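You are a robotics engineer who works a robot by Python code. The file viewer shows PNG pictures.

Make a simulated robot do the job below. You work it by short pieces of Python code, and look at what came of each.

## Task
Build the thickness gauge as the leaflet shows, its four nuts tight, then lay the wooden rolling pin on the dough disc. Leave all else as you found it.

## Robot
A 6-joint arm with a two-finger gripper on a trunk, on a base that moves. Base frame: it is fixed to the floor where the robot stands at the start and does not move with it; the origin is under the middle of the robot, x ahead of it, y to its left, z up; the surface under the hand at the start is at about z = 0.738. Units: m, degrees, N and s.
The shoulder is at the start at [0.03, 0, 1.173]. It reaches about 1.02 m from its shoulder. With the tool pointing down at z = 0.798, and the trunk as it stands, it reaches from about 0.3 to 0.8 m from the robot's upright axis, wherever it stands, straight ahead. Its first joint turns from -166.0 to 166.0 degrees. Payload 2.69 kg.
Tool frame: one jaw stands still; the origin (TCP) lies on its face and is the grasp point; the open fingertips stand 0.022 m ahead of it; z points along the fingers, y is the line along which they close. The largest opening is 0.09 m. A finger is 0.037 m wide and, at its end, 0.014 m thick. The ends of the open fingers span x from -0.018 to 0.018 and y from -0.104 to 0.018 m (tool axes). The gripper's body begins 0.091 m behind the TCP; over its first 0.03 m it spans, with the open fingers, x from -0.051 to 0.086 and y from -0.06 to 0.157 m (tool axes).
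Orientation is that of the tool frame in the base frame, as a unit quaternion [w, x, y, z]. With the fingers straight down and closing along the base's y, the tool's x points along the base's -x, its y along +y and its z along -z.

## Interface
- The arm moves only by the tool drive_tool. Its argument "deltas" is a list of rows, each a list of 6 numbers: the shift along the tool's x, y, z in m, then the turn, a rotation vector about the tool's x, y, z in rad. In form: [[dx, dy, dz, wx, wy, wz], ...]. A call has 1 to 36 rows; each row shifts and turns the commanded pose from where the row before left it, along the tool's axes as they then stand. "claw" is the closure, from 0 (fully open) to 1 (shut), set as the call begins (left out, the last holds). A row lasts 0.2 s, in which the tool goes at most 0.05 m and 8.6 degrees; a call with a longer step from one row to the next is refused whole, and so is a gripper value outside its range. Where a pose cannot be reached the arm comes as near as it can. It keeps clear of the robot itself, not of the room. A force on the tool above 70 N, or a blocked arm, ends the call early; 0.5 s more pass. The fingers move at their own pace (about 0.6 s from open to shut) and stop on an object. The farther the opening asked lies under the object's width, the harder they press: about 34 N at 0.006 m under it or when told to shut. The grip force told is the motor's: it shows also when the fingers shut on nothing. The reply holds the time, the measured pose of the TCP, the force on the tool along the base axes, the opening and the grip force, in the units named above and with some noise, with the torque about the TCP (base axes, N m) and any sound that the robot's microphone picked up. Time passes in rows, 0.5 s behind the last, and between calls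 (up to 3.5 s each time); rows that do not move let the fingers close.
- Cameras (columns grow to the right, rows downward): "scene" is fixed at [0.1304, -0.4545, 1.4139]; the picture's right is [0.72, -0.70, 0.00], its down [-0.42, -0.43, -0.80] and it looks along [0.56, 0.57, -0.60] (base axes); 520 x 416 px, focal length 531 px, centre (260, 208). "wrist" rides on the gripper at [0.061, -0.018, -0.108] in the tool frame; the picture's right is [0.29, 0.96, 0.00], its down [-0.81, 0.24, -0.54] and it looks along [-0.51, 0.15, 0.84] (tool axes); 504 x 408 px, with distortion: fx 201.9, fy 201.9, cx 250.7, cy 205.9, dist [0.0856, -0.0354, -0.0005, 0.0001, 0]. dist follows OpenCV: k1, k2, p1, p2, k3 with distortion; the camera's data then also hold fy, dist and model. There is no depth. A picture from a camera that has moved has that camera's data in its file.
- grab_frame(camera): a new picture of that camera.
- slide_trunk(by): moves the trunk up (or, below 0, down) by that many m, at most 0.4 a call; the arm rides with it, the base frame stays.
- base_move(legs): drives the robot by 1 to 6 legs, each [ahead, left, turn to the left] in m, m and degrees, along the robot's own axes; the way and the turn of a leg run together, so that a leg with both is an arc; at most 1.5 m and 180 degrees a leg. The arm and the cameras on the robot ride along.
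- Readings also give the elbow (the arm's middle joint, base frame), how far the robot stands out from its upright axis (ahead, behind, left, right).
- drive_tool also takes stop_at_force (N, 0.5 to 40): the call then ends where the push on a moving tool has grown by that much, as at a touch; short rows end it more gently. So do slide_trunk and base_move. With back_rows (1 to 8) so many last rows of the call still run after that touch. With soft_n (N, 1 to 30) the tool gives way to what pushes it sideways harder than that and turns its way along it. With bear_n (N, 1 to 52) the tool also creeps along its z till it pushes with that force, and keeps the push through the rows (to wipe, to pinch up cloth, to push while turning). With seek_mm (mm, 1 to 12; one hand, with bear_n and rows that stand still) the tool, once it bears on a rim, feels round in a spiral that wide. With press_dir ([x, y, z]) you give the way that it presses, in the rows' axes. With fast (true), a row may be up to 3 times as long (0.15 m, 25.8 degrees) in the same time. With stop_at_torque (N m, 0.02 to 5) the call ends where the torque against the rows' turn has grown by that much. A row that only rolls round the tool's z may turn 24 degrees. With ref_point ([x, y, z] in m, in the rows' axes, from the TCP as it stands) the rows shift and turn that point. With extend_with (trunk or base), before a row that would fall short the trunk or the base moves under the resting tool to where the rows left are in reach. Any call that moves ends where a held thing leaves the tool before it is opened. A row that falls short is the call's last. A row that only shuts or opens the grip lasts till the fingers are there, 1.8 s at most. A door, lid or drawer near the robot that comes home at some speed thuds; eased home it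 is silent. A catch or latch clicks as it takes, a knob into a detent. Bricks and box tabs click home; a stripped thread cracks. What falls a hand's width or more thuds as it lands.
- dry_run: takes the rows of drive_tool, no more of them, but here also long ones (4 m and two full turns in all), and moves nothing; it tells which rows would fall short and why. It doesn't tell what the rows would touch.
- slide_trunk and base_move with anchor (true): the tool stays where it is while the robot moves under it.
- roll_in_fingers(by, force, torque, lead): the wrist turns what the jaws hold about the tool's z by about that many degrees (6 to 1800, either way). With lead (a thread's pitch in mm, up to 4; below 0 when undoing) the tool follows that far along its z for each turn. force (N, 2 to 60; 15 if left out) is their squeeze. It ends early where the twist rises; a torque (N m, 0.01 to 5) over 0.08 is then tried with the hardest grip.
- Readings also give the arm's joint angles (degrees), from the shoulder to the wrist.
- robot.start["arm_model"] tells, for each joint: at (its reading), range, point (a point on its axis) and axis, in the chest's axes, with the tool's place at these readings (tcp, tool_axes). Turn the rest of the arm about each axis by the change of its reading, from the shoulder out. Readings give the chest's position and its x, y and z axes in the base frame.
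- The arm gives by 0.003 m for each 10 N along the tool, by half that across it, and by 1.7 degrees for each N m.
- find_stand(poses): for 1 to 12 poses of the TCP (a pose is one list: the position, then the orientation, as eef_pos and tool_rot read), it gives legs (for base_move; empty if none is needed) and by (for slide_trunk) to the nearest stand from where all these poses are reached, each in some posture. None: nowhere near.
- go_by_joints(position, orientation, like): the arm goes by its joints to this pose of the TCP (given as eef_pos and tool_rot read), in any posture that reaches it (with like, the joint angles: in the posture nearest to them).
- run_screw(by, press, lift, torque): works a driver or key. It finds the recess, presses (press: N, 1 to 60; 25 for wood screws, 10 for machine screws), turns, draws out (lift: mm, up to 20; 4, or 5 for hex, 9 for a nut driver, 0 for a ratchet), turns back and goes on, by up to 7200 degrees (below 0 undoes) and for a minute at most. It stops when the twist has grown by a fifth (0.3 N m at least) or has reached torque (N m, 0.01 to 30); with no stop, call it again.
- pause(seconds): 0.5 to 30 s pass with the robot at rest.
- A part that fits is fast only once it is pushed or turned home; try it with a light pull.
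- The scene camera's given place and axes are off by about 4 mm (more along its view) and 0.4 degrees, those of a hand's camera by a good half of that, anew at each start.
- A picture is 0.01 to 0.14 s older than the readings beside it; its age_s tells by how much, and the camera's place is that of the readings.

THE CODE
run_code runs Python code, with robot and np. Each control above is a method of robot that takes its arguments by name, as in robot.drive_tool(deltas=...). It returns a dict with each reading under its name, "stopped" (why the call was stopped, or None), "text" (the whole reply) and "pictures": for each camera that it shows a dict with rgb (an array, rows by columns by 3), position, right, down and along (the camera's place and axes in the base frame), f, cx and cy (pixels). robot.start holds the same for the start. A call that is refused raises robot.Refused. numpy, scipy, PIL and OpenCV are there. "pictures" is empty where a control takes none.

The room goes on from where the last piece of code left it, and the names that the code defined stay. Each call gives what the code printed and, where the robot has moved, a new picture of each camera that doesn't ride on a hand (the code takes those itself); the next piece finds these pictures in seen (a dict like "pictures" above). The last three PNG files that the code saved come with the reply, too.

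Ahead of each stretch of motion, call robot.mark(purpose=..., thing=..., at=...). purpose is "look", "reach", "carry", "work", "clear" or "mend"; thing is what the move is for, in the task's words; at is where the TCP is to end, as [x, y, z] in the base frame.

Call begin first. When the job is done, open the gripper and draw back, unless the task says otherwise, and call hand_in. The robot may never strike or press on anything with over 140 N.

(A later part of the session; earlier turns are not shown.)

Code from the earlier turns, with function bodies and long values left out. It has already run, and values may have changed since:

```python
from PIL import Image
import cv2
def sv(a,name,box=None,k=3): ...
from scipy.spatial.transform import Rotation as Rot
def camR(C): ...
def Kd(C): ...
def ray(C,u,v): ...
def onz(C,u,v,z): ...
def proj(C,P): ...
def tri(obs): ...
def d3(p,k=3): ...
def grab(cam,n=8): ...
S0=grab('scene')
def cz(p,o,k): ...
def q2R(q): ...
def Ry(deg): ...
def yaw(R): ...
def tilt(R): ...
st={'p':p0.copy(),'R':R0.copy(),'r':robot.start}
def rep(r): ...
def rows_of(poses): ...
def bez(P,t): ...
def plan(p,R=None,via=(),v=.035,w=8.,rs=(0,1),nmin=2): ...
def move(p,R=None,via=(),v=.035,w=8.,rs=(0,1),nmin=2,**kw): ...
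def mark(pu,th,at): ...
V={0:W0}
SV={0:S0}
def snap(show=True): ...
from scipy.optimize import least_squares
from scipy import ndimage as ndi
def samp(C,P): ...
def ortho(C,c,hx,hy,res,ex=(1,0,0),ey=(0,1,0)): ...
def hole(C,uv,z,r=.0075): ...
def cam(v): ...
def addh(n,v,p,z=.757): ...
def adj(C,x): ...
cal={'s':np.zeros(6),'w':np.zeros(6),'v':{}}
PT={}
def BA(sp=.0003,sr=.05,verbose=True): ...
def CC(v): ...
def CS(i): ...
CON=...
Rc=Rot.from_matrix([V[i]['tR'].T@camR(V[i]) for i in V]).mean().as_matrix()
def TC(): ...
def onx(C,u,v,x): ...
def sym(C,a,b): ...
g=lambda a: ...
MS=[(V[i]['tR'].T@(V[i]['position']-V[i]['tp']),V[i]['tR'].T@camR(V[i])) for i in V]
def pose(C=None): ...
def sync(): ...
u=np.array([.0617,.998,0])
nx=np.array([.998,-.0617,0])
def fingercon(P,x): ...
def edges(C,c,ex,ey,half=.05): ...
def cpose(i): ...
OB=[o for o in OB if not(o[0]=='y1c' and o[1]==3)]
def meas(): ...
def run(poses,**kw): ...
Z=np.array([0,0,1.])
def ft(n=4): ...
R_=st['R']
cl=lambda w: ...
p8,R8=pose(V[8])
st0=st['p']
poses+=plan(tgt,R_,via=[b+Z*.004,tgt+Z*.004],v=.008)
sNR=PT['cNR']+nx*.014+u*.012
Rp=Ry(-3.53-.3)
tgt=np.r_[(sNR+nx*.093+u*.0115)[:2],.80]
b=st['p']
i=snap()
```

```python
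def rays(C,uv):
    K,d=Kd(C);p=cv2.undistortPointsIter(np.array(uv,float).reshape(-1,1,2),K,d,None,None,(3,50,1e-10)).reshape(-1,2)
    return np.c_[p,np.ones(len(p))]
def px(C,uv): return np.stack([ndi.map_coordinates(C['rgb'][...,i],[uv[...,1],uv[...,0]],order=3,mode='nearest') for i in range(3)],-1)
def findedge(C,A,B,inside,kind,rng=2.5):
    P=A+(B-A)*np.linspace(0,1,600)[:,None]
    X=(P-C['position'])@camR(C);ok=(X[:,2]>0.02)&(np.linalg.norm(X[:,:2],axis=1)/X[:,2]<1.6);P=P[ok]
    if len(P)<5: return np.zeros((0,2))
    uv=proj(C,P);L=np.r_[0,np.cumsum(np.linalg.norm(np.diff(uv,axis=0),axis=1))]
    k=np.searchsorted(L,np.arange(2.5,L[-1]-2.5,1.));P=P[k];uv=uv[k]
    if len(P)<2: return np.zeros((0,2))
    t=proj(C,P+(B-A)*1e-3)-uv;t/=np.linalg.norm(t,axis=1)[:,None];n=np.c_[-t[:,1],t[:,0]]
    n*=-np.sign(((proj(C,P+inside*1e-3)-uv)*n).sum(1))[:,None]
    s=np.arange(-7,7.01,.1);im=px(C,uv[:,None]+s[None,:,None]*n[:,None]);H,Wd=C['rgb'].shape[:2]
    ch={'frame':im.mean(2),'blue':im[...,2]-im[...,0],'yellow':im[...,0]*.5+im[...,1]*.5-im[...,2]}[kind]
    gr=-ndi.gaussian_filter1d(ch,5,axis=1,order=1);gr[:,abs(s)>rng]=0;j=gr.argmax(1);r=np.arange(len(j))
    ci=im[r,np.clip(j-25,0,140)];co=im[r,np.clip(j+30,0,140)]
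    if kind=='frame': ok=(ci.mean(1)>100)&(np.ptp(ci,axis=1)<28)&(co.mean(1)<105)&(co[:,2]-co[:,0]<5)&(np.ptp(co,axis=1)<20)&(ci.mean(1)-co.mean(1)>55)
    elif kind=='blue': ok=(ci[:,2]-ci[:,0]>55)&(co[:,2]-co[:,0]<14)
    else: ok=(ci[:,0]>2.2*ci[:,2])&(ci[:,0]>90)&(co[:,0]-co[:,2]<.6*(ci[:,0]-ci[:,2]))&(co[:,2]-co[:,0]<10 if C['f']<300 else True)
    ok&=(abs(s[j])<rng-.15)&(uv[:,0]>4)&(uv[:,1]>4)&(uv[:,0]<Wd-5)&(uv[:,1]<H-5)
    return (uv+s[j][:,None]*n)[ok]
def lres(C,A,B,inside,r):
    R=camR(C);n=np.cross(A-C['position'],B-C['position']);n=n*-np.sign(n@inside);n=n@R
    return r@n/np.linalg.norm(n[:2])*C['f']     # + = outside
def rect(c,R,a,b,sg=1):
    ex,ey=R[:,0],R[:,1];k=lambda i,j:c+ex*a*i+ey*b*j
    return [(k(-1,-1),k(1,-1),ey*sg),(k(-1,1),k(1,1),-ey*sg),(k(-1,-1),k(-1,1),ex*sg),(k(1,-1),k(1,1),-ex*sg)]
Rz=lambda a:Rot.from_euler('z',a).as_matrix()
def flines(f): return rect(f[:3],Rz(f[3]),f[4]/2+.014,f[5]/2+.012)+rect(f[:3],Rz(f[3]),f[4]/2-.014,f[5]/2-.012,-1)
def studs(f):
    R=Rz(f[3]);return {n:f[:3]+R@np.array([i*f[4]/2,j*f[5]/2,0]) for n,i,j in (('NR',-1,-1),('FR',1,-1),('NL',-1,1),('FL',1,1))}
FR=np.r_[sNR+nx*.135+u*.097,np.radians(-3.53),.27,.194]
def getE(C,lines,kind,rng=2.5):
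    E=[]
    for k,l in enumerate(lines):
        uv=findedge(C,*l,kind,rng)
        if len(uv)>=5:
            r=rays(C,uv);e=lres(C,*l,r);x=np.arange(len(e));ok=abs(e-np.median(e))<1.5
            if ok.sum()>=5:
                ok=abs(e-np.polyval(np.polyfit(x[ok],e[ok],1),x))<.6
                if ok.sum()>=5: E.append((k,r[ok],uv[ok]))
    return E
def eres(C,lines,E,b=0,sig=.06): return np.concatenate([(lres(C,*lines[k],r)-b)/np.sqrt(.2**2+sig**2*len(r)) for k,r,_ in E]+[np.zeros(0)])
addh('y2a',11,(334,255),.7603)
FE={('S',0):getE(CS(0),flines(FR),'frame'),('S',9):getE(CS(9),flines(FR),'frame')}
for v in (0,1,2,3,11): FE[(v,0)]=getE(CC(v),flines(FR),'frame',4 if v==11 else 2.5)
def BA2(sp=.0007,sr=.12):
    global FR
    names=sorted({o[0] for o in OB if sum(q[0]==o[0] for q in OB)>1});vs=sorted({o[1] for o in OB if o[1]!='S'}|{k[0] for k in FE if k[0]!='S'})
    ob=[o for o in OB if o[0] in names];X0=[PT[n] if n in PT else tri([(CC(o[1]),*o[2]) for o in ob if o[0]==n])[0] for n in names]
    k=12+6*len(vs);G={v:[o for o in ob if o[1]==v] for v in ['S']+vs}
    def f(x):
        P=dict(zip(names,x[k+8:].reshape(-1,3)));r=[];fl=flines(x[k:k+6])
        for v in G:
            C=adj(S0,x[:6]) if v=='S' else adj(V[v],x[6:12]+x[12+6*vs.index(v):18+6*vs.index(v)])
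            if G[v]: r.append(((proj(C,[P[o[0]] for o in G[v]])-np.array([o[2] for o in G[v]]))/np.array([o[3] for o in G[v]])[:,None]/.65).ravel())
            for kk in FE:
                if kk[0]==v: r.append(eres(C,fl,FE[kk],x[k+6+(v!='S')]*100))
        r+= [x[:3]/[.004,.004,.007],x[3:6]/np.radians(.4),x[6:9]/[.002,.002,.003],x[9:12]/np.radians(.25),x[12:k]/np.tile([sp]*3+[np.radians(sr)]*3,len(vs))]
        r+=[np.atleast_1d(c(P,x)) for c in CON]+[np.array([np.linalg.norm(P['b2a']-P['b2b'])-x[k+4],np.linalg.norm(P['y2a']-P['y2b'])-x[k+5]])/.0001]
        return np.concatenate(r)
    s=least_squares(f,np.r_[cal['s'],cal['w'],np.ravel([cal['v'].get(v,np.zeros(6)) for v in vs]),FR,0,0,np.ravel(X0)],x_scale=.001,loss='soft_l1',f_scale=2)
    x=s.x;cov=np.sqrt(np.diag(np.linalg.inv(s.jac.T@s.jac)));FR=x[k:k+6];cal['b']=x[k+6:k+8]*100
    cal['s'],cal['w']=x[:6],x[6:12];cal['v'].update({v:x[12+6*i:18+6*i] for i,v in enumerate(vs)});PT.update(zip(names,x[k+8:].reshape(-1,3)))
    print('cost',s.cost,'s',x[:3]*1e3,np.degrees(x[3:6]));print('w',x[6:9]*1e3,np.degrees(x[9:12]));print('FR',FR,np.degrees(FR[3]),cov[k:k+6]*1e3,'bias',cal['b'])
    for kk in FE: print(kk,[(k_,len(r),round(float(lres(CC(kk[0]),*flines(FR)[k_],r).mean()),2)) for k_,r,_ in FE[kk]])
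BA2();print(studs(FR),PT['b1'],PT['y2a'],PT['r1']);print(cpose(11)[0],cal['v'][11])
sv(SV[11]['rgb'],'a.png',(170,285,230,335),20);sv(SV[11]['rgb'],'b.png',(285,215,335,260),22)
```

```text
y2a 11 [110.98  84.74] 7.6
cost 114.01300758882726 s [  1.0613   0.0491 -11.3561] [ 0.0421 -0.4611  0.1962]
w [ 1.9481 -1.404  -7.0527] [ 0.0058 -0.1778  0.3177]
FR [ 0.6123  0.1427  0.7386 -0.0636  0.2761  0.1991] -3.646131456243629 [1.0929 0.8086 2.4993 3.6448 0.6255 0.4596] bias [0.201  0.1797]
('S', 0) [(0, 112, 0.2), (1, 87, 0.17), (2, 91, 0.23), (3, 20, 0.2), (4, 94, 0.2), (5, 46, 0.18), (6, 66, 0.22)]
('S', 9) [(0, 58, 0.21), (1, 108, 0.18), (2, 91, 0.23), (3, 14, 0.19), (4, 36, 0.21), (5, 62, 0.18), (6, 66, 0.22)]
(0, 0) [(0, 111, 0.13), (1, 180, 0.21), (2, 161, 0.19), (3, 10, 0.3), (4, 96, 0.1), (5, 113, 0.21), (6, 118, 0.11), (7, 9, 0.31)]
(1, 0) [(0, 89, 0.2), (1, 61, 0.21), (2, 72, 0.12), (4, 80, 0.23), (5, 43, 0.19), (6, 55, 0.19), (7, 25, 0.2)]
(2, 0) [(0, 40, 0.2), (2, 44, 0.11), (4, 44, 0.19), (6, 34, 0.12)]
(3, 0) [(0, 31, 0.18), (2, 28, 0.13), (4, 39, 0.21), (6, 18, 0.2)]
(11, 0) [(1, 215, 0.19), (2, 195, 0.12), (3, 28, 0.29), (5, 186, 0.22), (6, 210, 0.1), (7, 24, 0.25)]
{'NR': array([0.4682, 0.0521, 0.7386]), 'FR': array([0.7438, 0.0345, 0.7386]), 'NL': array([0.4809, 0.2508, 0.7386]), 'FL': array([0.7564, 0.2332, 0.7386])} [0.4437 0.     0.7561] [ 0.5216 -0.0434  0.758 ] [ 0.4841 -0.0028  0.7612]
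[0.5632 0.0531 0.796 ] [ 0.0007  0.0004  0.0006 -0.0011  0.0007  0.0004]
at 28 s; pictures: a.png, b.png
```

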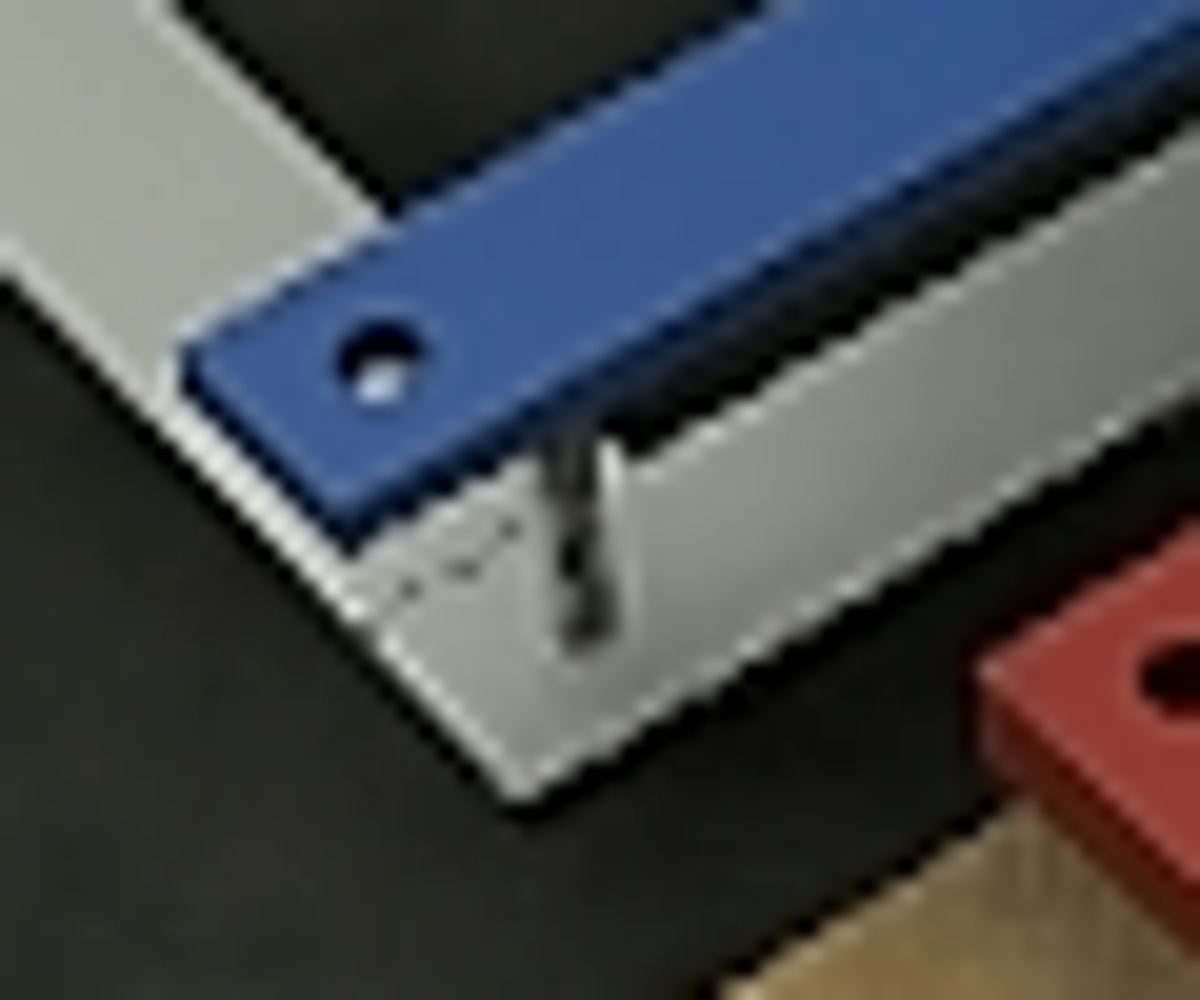

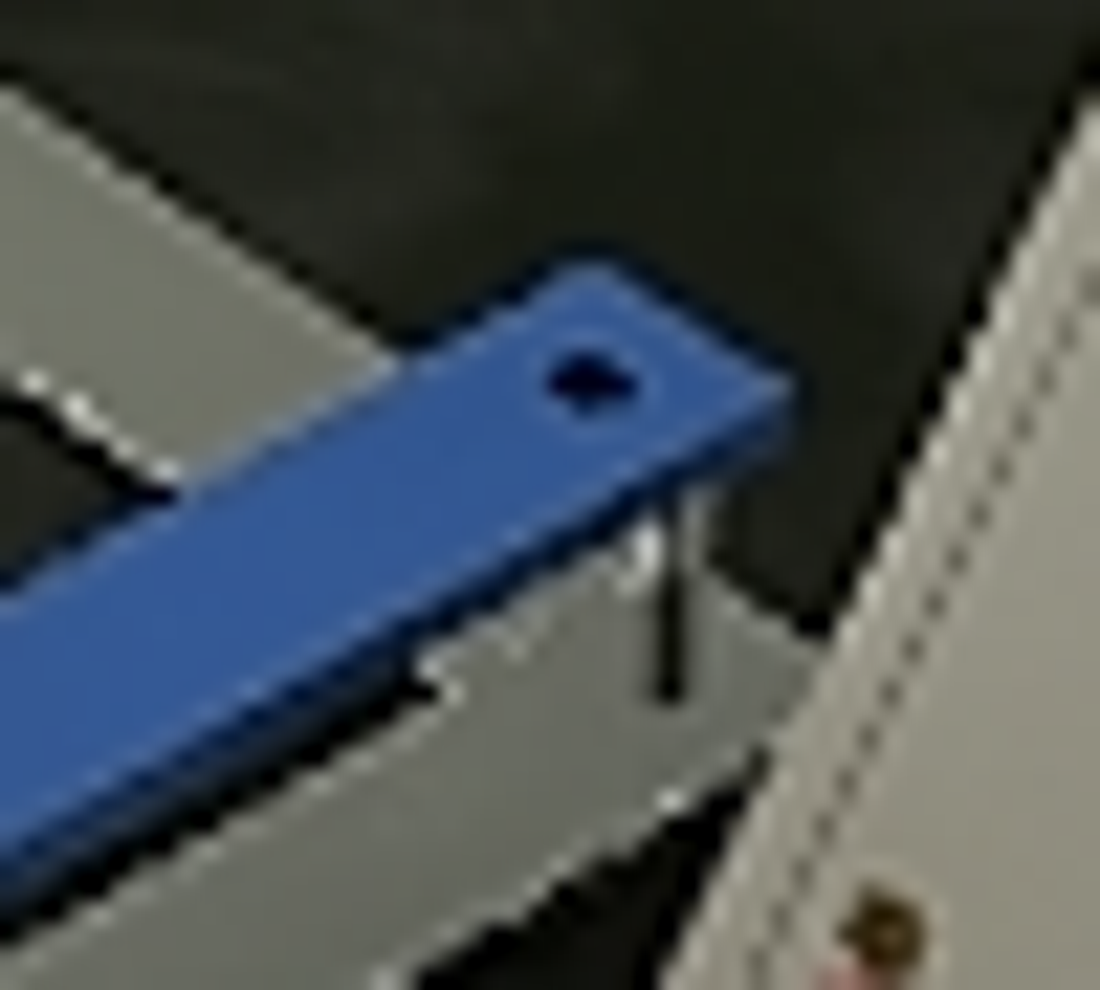

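```python
def flines(f): return rect(f[:3],Rz(f[3]),f[4]/2+f[6],f[5]/2+f[7])+rect(f[:3],Rz(f[3]),f[4]/2-f[6],f[5]/2-f[7],-1)
FR=np.r_[FR,.014,.012]
def BA2(sp=.00055,sr=.1):
    global FR
    names=sorted({o[0] for o in OB if sum(q[0]==o[0] for q in OB)>1});vs=sorted({o[1] for o in OB if o[1]!='S'}|{k[0] for k in FE if k[0]!='S'})
    ob=[o for o in OB if o[0] in names];X0=[PT[n] if n in PT else tri([(CC(o[1]),*o[2]) for o in ob if o[0]==n])[0] for n in names]
    k=12+6*len(vs);G={v:[o for o in ob if o[1]==v] for v in ['S']+vs}
    pri=np.ravel([np.r_[camR(V[v]).T@(V[v]['tp']-pose(V[v])[0])/2,0,0,0] for v in vs])
    def f(x):
        P=dict(zip(names,x[k+10:].reshape(-1,3)));r=[];fl=flines(x[k:k+8])
        for v in G:
            C=adj(S0,x[:6]) if v=='S' else adj(V[v],x[6:12]+x[12+6*vs.index(v):18+6*vs.index(v)])
            if G[v]: r.append(((proj(C,[P[o[0]] for o in G[v]])-np.array([o[2] for o in G[v]]))/np.array([o[3] for o in G[v]])[:,None]/.65).ravel())
            for kk in FE:
                if kk[0]==v: r.append(eres(C,fl,FE[kk],x[k+8+(v!='S')]*100))
        r+= [x[:3]/[.004,.004,.007],x[3:6]/np.radians(.4),x[6:9]/[.0025,.0025,.004],x[9:12]/np.radians(.25),(x[12:k]-pri)/np.tile([sp]*3+[np.radians(sr)]*3,len(vs))]
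        r+=[np.atleast_1d(c(P,x)) for c in CON]+[np.array([np.linalg.norm(P['b2a']-P['b2b'])-x[k+4],np.linalg.norm(P['y2a']-P['y2b'])-x[k+5]])/.005]
        return np.concatenate(r)
    s=least_squares(f,np.r_[cal['s'],cal['w'],np.ravel([cal['v'].get(v,np.zeros(6)) for v in vs]),FR,0,0,np.ravel(X0)],x_scale=.001,loss='soft_l1',f_scale=2)
    x=s.x;cov=np.sqrt(np.diag(np.linalg.inv(s.jac.T@s.jac)));FR=x[k:k+8];cal['b']=x[k+8:k+10]*100
    cal['s'],cal['w']=x[:6],x[6:12];cal['v'].update({v:x[12+6*i:18+6*i] for i,v in enumerate(vs)});PT.update(zip(names,x[k+10:].reshape(-1,3)))
    print('cost',s.cost,'s',x[:3]*1e3,np.degrees(x[3:6]));print('w',x[6:9]*1e3,np.degrees(x[9:12]));print('FR',FR,np.degrees(FR[3]),cov[k:k+8]*1e3,'bias',cal['b'])
    print('bad',[(o[0],o[1],(proj(CC(o[1]),PT[o[0]])[0]-o[2]).round(1)) for o in ob if np.abs(proj(CC(o[1]),PT[o[0]])[0]-o[2]).max()>1.5*o[3]])
    print('L',np.linalg.norm(PT['b2a']-PT['b2b']),np.linalg.norm(PT['y2a']-PT['y2b']))
    print({v:((x[12+6*i:15+6*i]-pri[6*i:6*i+3])*1e3).round(1) for i,v in enumerate(vs)})
print(np.mean([m[0] for m in MS],0),np.std([m[0] for m in MS],0),np.degrees((Rot.from_matrix([m[1] for m in MS]).mean()*Rot.from_matrix(Rc).inv()).as_rotvec()))
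BA2();print(studs(FR),PT['b1'],PT['y2a'],PT['r1']);print(cpose(11)[0]);print(st['r']['text'])
```

```text
[ 0.0608 -0.0182 -0.1079] [0.0007 0.0008 0.0009] [ 0.061  -0.0043  0.0707]
cost 100.60835735939823 s [2.6391 1.5958 1.8105] [ 0.0499 -0.493   0.1668]
w [-0.0645 -1.1311 -7.198 ] [-0.084  -0.1768  0.2453]
FR [ 0.6101  0.1369  0.7431 -0.0626  0.2705  0.1951  0.0136  0.0116] -3.5883021808911506 [1.0221 1.0787 2.4639 3.5147 1.0318 0.7451 0.0652 0.0801] bias [0.2624 0.2641]
bad []
L 0.2706504400414273 0.19529128601075332
{0: array([ 0.3, -0.3,  0.7]), 1: array([ 0.4,  0.2, -0.5]), 2: array([ 0.6, -0.5, -0.7]), 3: array([-0.6,  1. , -0.2]), 4: array([-0.5, -0.4,  0.4]), 5: array([ 0.7, -0. ,  0.2]), 6: array([-0.5,  0.2, -0.3]), 11: array([ 0. , -0.1,  0.2])}
{'NR': array([0.469 , 0.048 , 0.7431]), 'FR': array([0.739 , 0.031 , 0.7431]), 'NL': array([0.4812, 0.2427, 0.7431]), 'FL': array([0.7512, 0.2258, 0.7431])} [ 0.445 -0.003  0.76 ] [ 0.5215 -0.0454  0.7618] [ 0.4846 -0.0057  0.765 ]
[0.5626 0.0516 0.7966]
clock: 28.2
eef_pos: [0.5626, 0.051, 0.7974]
tool_rot: [-0.001, 0.032, 0.999, -0.003]
wrist_force: [0.3, -0.5, 0.7]
torque: [0.04, -0.02, 0.02]
gripper_width: 0.0231
finger_force: 33.5
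joint angles: [-5.7, 55.4, 0.0, 102.8, -0.8, 21.8, 10.2]
elbow: [0.3854, 0.0376, 1.3722]
joints allow a turn about the tool's z of: [160.0, -180.0]
trunk travel left (down, up): [-0.242, 0.298]
robot x, y, heading: [0.0003, 0.001, -0.2]
stands out: [0.636, 0.27, 0.27, 0.27]
chest position: [0.0043, 0.0007, 1.1732]
chest axes: [[1.0, 0.0, -0.0036], [0.0, 1.0, -0.0003], [0.0036, 0.0003, 1.0]]
at 28 s; pictures: none, as the robot has not moved
```

```python
def sR(x): return Rot.from_euler('xyz',x[3:6]).as_matrix()
def slines(x,L): return rect(x[:3],sR(x),L/2+x[7],x[6])
def sholes(x,L): R=sR(x);return x[:3]-R[:,0]*L/2,x[:3]+R[:,0]*L/2
def fitstrip(i,x0,L,kind,hs,rollsig=1.):
    # hs: (camera 'S'/'W', end index, uv, sigma)
    Cs={'S':CS(i),'W':CC(i)};x=np.array(x0,float);E={'S':[],'W':[]}
    def f(x,first=False):
        H=sholes(x,L);l=slines(x,L)
        r=[(proj(Cs[c],H[e])[0]-uv)/s for c,e,uv,s in hs]+[eres(Cs[c],l,E[c],x[8+j]*100) for j,c in enumerate('SW')]
        r.append((x-x0)/np.array([.02,.02,.003,np.radians(rollsig),np.radians(1),.1,.0003,.0005,.002,.002]))
        return np.concatenate(r)
    x=least_squares(f,x,x_scale=.001).x
    for it in range(2):
        for c in 'SW': E[c]=getE(Cs[c],slines(x,L),kind,(1.3 if c=='S' else 3.5))
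        s=least_squares(f,x,x_scale=.001,loss='soft_l1',f_scale=2);x=s.x
    H=sholes(x,L);print('cost %.1f'%s.cost,'c',x[:3],'rpy',np.degrees(x[3:6]).round(2),'hw,end',x[6:8],'bias',x[8:]*100)
    print([(c,e,(proj(Cs[c],H[e])[0]-uv).round(2)) for c,e,uv,s in hs]);print({c:[(k,len(r),round(float(lres(Cs[c],*slines(x,L)[k],r).mean()),2)) for k,r,_ in E[c]] for c in 'SW'})
    return x,H
hs=[('S',0,np.array(cz((382,362),(170,285),20)),.2),('S',1,hole(CS(11),cz((590,380),(285,215),22),.788)[0],.15),('W',1,hole(CC(11),d3((590,958)),.788)[0],.1)]
x0=np.r_[.603,.04,.788,0,0,np.radians(-4),.0118,.012,0,0]
xs,H=fitstrip(11,x0,FR[4],'blue',hs)
ST=studs(FR);print(H[0]-ST['NR'],H[1]-ST['FR'])
p,R=cpose(11);print([R.T@(h-p) for h in H],yaw(R),tilt(R))
def overlay(C,pts,box,k,name):
    im=np.array(Image.fromarray(np.clip(C['rgb'],0,255).astype(np.uint8)).crop(box).resize(((box[2]-box[0])*k,(box[3]-box[1])*k),Image.BICUBIC))
    for q in proj(C,pts): cv2.circle(im,(int((q[0]+.5-box[0])*k),int((q[1]+.5-box[1])*k)),1,(255,0,255),-1)
    if name: Image.fromarray(im).save(name)
    return im
def circ(c,r,n=16): a=np.arange(n)*2*np.pi/n;return np.array(c)+r*np.c_[np.cos(a),np.sin(a),0*a]
def around(C,P,h): q=proj(C,P)[0].round().astype(int);return (q[0]-h,q[1]-h,q[0]+h,q[1]+h)
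tl=[]
for C,n in [(CS(0),'NR'),(CS(0),'FR'),(CS(0),'NL'),(CC(0),'NR'),(CC(0),'NL'),(CC(0),'FL'),(CC(2),'NR'),(CC(11),'FL')]:
    tl.append(overlay(C,np.r_[circ(ST[n],.003),circ(ST[n]+Z*.028,.0025)],around(C,ST[n]+Z*.014,16),12,None))
Image.fromarray(np.vstack([np.hstack(tl[:4]),np.hstack(tl[4:])])).save('a.png')
```

```text
cost 24.8 c [0.5882 0.0384 0.7873] rpy [-0.7  -0.38 -4.22] hw,end [0.0119 0.0122] bias [0.2073 0.0876]
[('S', 0, array([-0.06, -0.  ])), ('S', 1, array([0.01, 0.06])), ('W', 1, array([-0.05, -0.25]))]
{'S': [(0, 83, 0.31), (1, 108, 0.16), (2, 7, 0.28), (3, 6, 0.05)], 'W': [(0, 263, 0.07), (1, 282, 0.1), (3, 18, 0.11)]}
[-0.0157  0.0003  0.0433] [-0.0159 -0.0026  0.0451]
[array([ 0.1087, -0.0105,  0.0106]), array([-0.1618, -0.0124,  0.008 ])] -3.8348479388321075 [-0.4332  0.1923]
at 28 s; pictures: a.png
```

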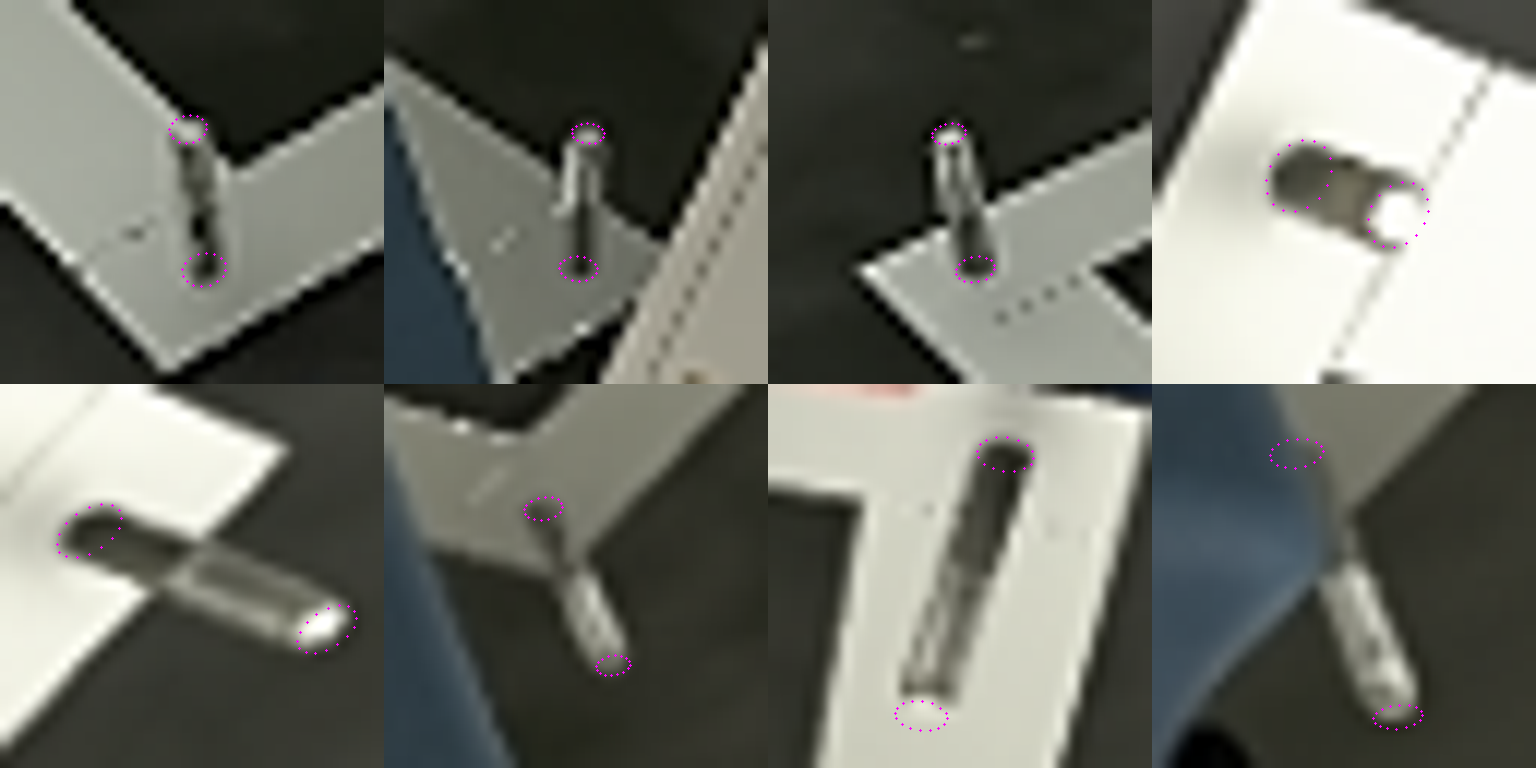

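```python
def localize(i,extra=[],rng=4):
    pri=np.r_[camR(V[i]).T@(V[i]['tp']-pose(V[i])[0])/2,0,0,0];cal['v'][i]=pri.copy();fl=flines(FR)
    for it in range(2):
        E=getE(CC(i),fl,'frame',rng if it==0 else 2)
        def f(x):
            C=adj(V[i],cal['w']+x)
            return np.concatenate([eres(C,fl,E,cal['b'][1]),(x-pri)/np.r_[[.0008]*3,[np.radians(.12)]*3]]+[(proj(C,P)[0]-uv)/s for P,uv,s in extra])
        s=least_squares(f,cal['v'][i],x_scale=.001,loss='soft_l1',f_scale=2);cal['v'][i]=s.x
    print('loc cost %.1f'%s.cost,((s.x-pri)[:3]*1e3).round(1),np.degrees(s.x[3:]).round(2),[(k,len(r)) for k,r,_ in E])
def goal(xs,c,yw,p,R,roll=.6):
    D=Rot.from_euler('xyz',[xs[3]*(1-roll),0,yw]).as_matrix()@sR(xs).T
    return c+D@(p-xs[:3]),D@R,D
st['p'],st['R']=cpose(11)
cg=(ST['NR']+ST['FR'])/2+Z*.035
tp,tR,D=goal(xs,cg,FR[3],st['p'],st['R']);print(tp,yaw(tR),tilt(tR))
mark('carry','first blue strip',tp)
move(tp,tR,v=.008)
i=snap(False);localize(i)
x0=xs.copy();x0[:3]=cg;x0[3:6]=Rot.from_matrix(D@sR(xs)).as_euler('xyz');H=sholes(x0,FR[4])
hs=[('S',1,hole(CS(i),proj(CS(i),H[1])[0],H[1][2])[0],.15),('W',1,hole(CC(i),d3((590,958)),H[1][2])[0],.15)]
xs,H=fitstrip(i,x0,FR[4],'blue',hs);print(H[0]-ST['NR'],H[1]-ST['FR'])
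def showends(i,H,names):
    tl=[overlay(CS(i),np.r_[circ(ST[n],.003),circ(np.r_[ST[n][:2],h[2]],.004)],around(CS(i),h,20),16,None) for h,n in zip(H,names)]
    Image.fromarray(np.hstack(tl)).save('a.png')
showends(i,H,('NR','FR'))
```

```text
[0.5782 0.0524 0.7877] -3.203802978572555 [0.0058 0.539 ]
t 29.7 p [0.5771 0.0537 0.7866] yaw -3.21 tilt [0.02 0.8 ] F [0.4, -0.6, -0.9] T [0.04, 0.07, 0.0] w 0.0231 33.3 stop: None
   > joints allow a turn about the tool's z of: [160.0, -180.0]
  cmd [0.5782 0.0524 0.7877] meas-cmd [-0.52  0.99 -0.68 -0.26  0.35  0.04]
view 12 cam in tool [ 0.0594 -0.018  -0.1086]
loc cost 9.7 [-0.2 -0.3 -0.5] [-0.17 -0.09  0.12] [(1, 207), (2, 96), (3, 29), (5, 171), (6, 204), (7, 26)]
cost 17.5 c [0.6037 0.04   0.7777] rpy [-0.71  0.23 -3.69] hw,end [0.0119 0.0122] bias [0.2454 0.1377]
[('S', 1, array([0.05, 0.08])), ('W', 1, array([-0.04, -0.32]))]
{'S': [(0, 106, 0.33), (1, 103, 0.21), (2, 7, 0.28), (3, 6, 0.09)], 'W': [(0, 262, 0.11), (1, 283, 0.15), (3, 18, 0.17)]}
[-0.0002  0.0007  0.0351] [-0.0003  0.0003  0.034 ]
at 30 s; pictures: scene, a.png
```

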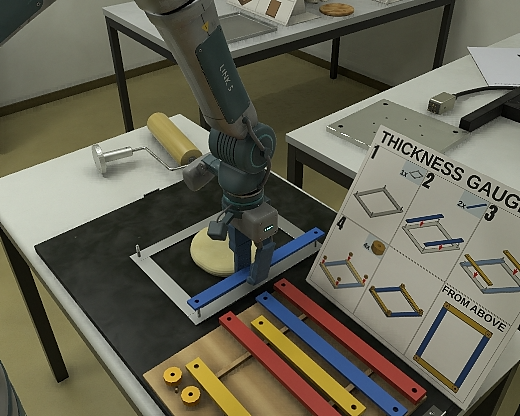

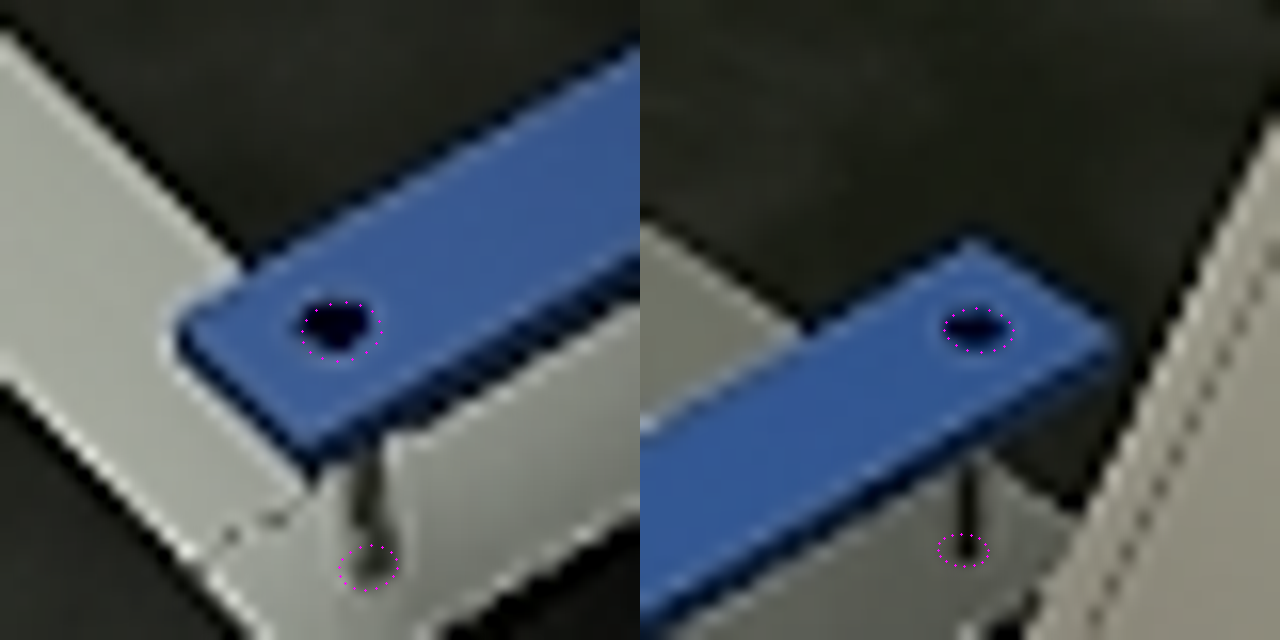

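```python
b=st['p']+[.00025,-.0005,0];tgt=b-Z*.024
mark('carry','first blue strip',tgt)
move(tgt,via=[b,b],v=.004,stop_at_force=4)
i=snap(False);sv(SV[i]['rgb'],'s.png',(160,200,340,340),7)
```

```text
t 31.8 p [0.577  0.0534 0.7656] yaw -3.21 tilt [-0.1   0.69] F [-0.4, 0.0, 0.4] T [0.0, -0.01, 0.04] w 0.0231 33.5 stop: None
   > joints allow a turn about the tool's z of: [160.0, -180.0]
  cmd [0.5785 0.0519 0.7637] meas-cmd [-1.01  1.38  1.44 -0.1   0.25 -0.08]
view 13 cam in tool [ 0.0597 -0.018  -0.1068]
at 32 s; pictures: scene, s.png
```

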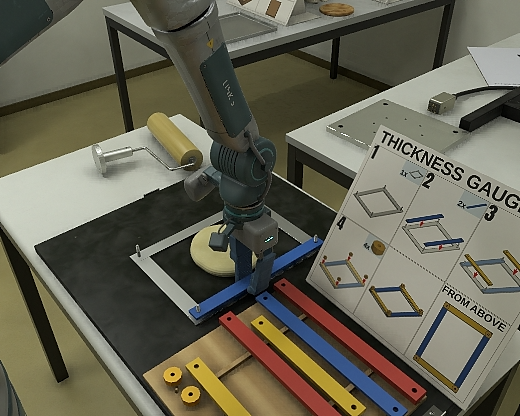

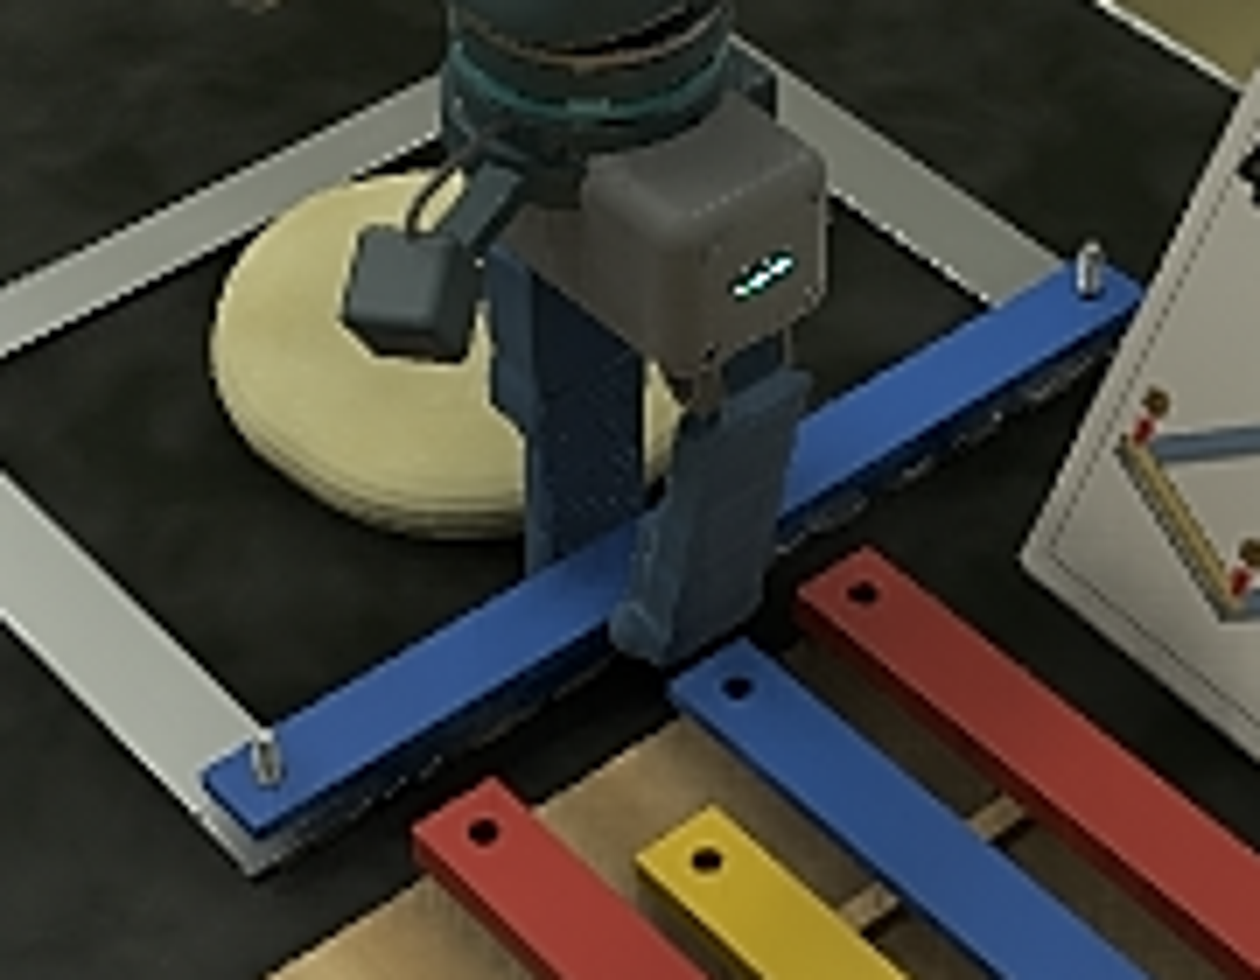

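```python
tgt=st['p']-Z*.007
mark('carry','first blue strip',tgt)
move(tgt,v=.002,stop_at_force=2.5)
i=snap(False);sv(SV[i]['rgb'],'s.png',(160,200,340,340),7)
localize(i);print(cpose(i)[0])
x0=xs.copy();x0[2]-=.026;H=sholes(x0,FR[4])
xs,H=fitstrip(i,x0,FR[4],'blue',[]);print(H[0]-ST['NR'],H[1]-ST['FR'])
```

```text
t 32.8 p [0.5771 0.0532 0.7656] yaw -3.21 tilt [0.03 0.92] F [0.7, 2.6, 2.0] T [0.03, -0.03, 0.03] w 0.0231 33.3 stop: stopped in row 2: the force on the tool changed by as much as was asked; the commanded pose now lies on the row's line, as far along as the tool got
   > joints allow a turn about the tool's z of: [160.0, -180.0]
   > stopped in row 2: the force on the tool changed by as much as was asked; the commanded pose now lies on the row's line, as far along as the tool got
  cmd [0.5785 0.0519 0.7567] meas-cmd [-0.87  1.2   8.42 -0.05  0.3  -0.04]
  cmd now [0.5785 0.0519 0.7651]
view 14 cam in tool [ 0.0599 -0.0179 -0.1065]
loc cost 11.8 [-0.3  0.2  0.4] [-0.1  -0.17  0.02] [(1, 184), (2, 38), (3, 53), (5, 135), (6, 201), (7, 35)]
[0.5783 0.0526 0.765 ]
cost 7.3 c [0.6044 0.0396 0.7555] rpy [-1.05  0.32 -3.67] hw,end [0.0119 0.0123] bias [0.0877 0.1573]
[]
{'S': [(0, 91, 0.09), (1, 94, 0.08), (2, 7, 0.09), (3, 5, 0.05)], 'W': [(0, 258, 0.15), (1, 280, 0.16), (3, 11, 0.18)]}
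[0.0004 0.0003 0.0131] [ 0.0004 -0.0001  0.0116]
at 33 s; pictures: scene, s.png
```

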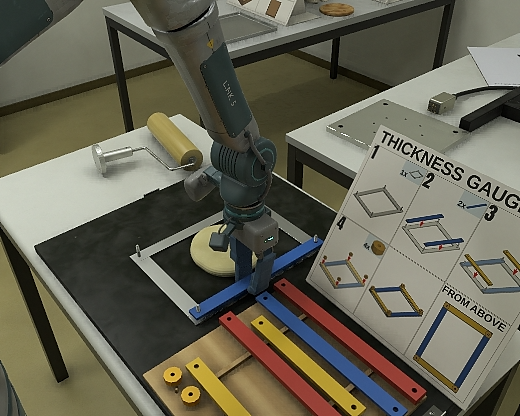

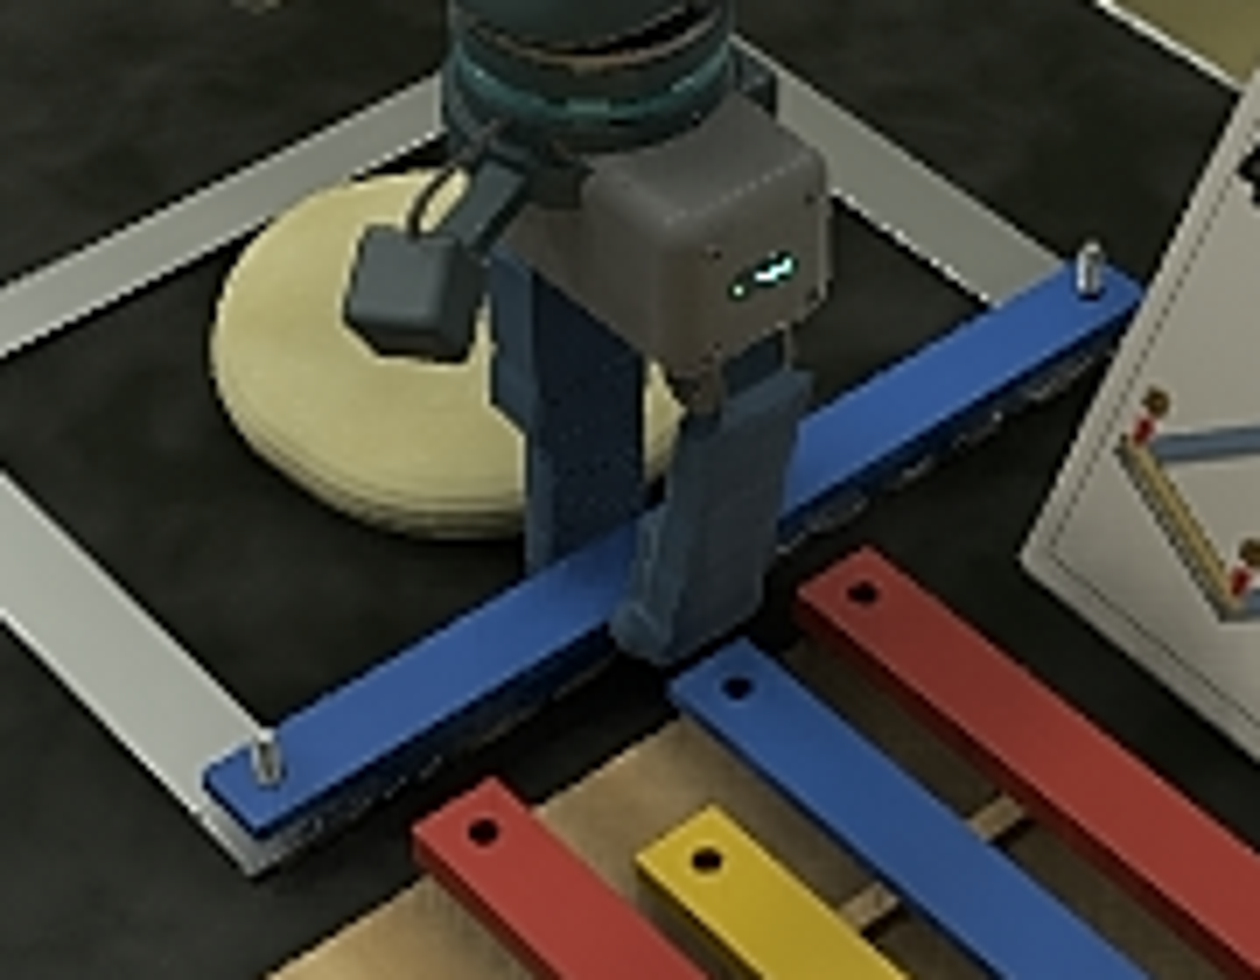

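```python
st['R']=Rot.from_rotvec(np.radians([-.08,.25,0])).as_matrix()@st['R']
u=Rz(FR[3])[:,1];nx=Rz(FR[3])[:,0]
b=st['p']+u*.0012+Z*.0008
mark('clear','first blue strip',b+Z*.03)
run([(b,st['R']),(b,st['R']),(b+Z*.005,st['R']),(b+Z*.015,st['R']),(b+Z*.03,st['R'])],claw=cl(.028))
sv(grab('scene',3)['rgb'],'s.png',(160,200,340,340),7)
print(PT['b2a'],PT['b2b'],PT['r2a'],PT['r2b'])
```

```text
t 34.2 p [0.5784 0.054  0.7951] yaw -3.21 tilt [0.03 0.92] F [0.1, -0.4, 0.1] T [0.01, 0.02, -0.02] w 0.0277 0.0 stop: None
   > joints allow a turn about the tool's z of: [160.0, -180.0]
  cmd [0.5786 0.0531 0.7959] meas-cmd [ 0.22  0.54 -0.24 -0.1  -0.   -0.11]
[ 0.5649 -0.011   0.7601] [ 0.5483 -0.2811  0.76  ] [ 0.6053 -0.0133  0.7651] [ 0.5884 -0.2837  0.765 ]
at 34 s; pictures: scene, s.png
```

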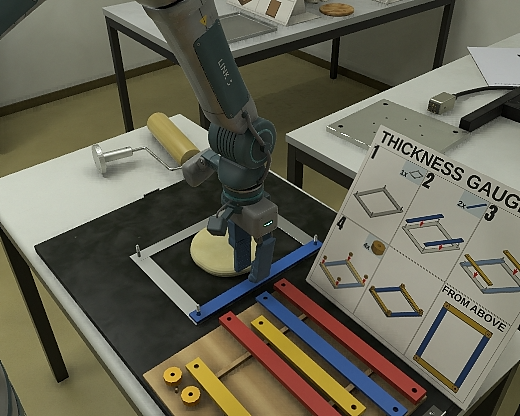

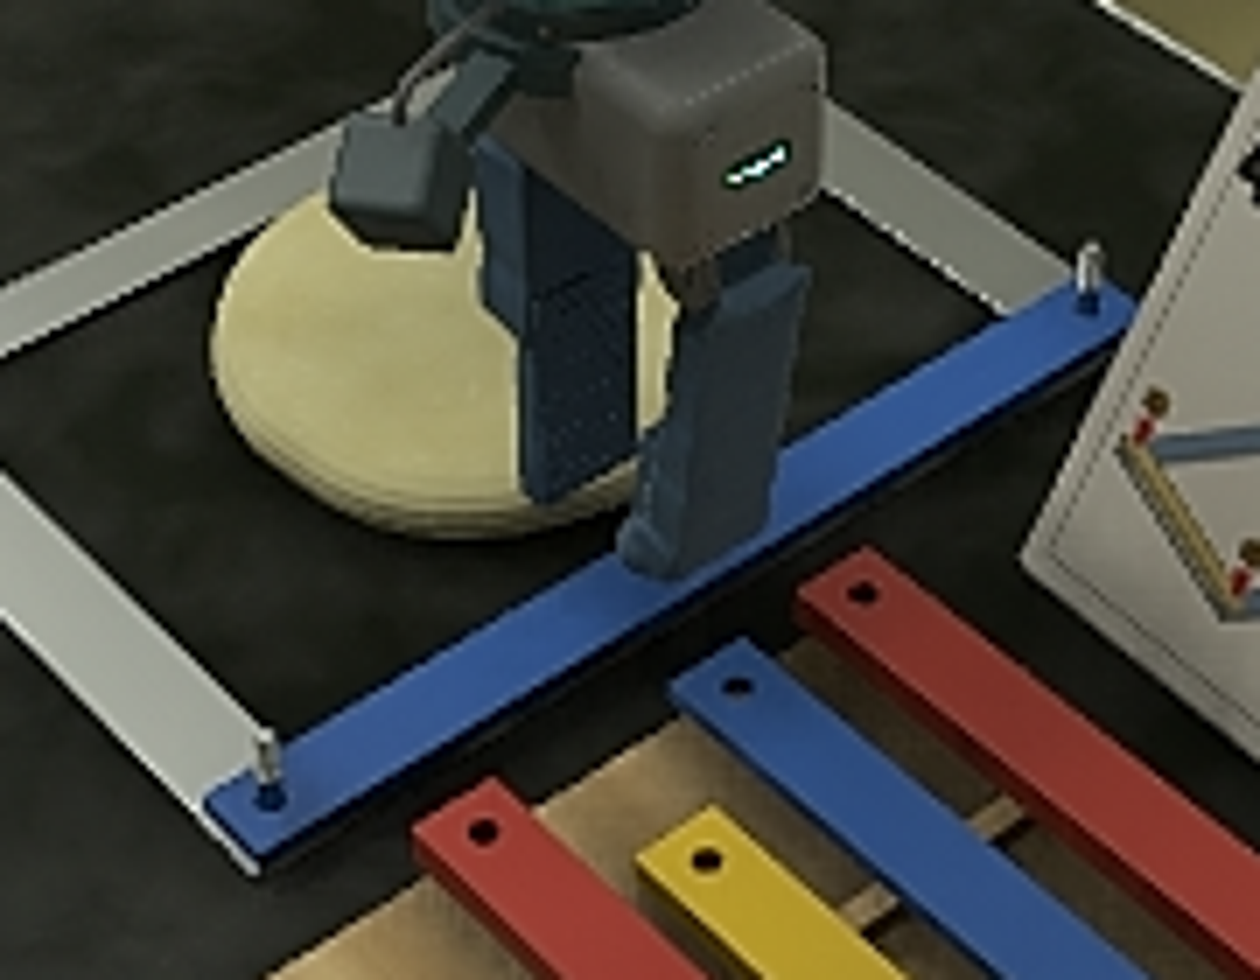

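```python
cr=(PT['r2a']+PT['r2b'])/2;Rg=Ry(86.43)
tgt=cr-u*.04-nx*.0135;tgt[2]=.795
mark('reach','second blue strip',tgt)
move(tgt,Rg,via=[st['p']+Z*.02,tgt+Z*.025],claw=cl(.04))
i=snap()
```

```text
t 37.9 p [ 0.5808 -0.1842  0.7961] yaw 86.60 tilt [ 0.16 -0.17] F [-0.1, 0.0, 0.5] T [-0.01, 0.0, 0.03] w 0.0395 0.1 stop: None
   > joints allow a turn about the tool's z of: [270.0, -60.0]
  cmd [ 0.5809 -0.1876  0.795 ] meas-cmd [-0.19  3.64  0.47  0.18 -0.23  0.12]
view 15 cam in tool [ 0.0604 -0.0176 -0.1063]
at 38 s; pictures: scene, w.png
```

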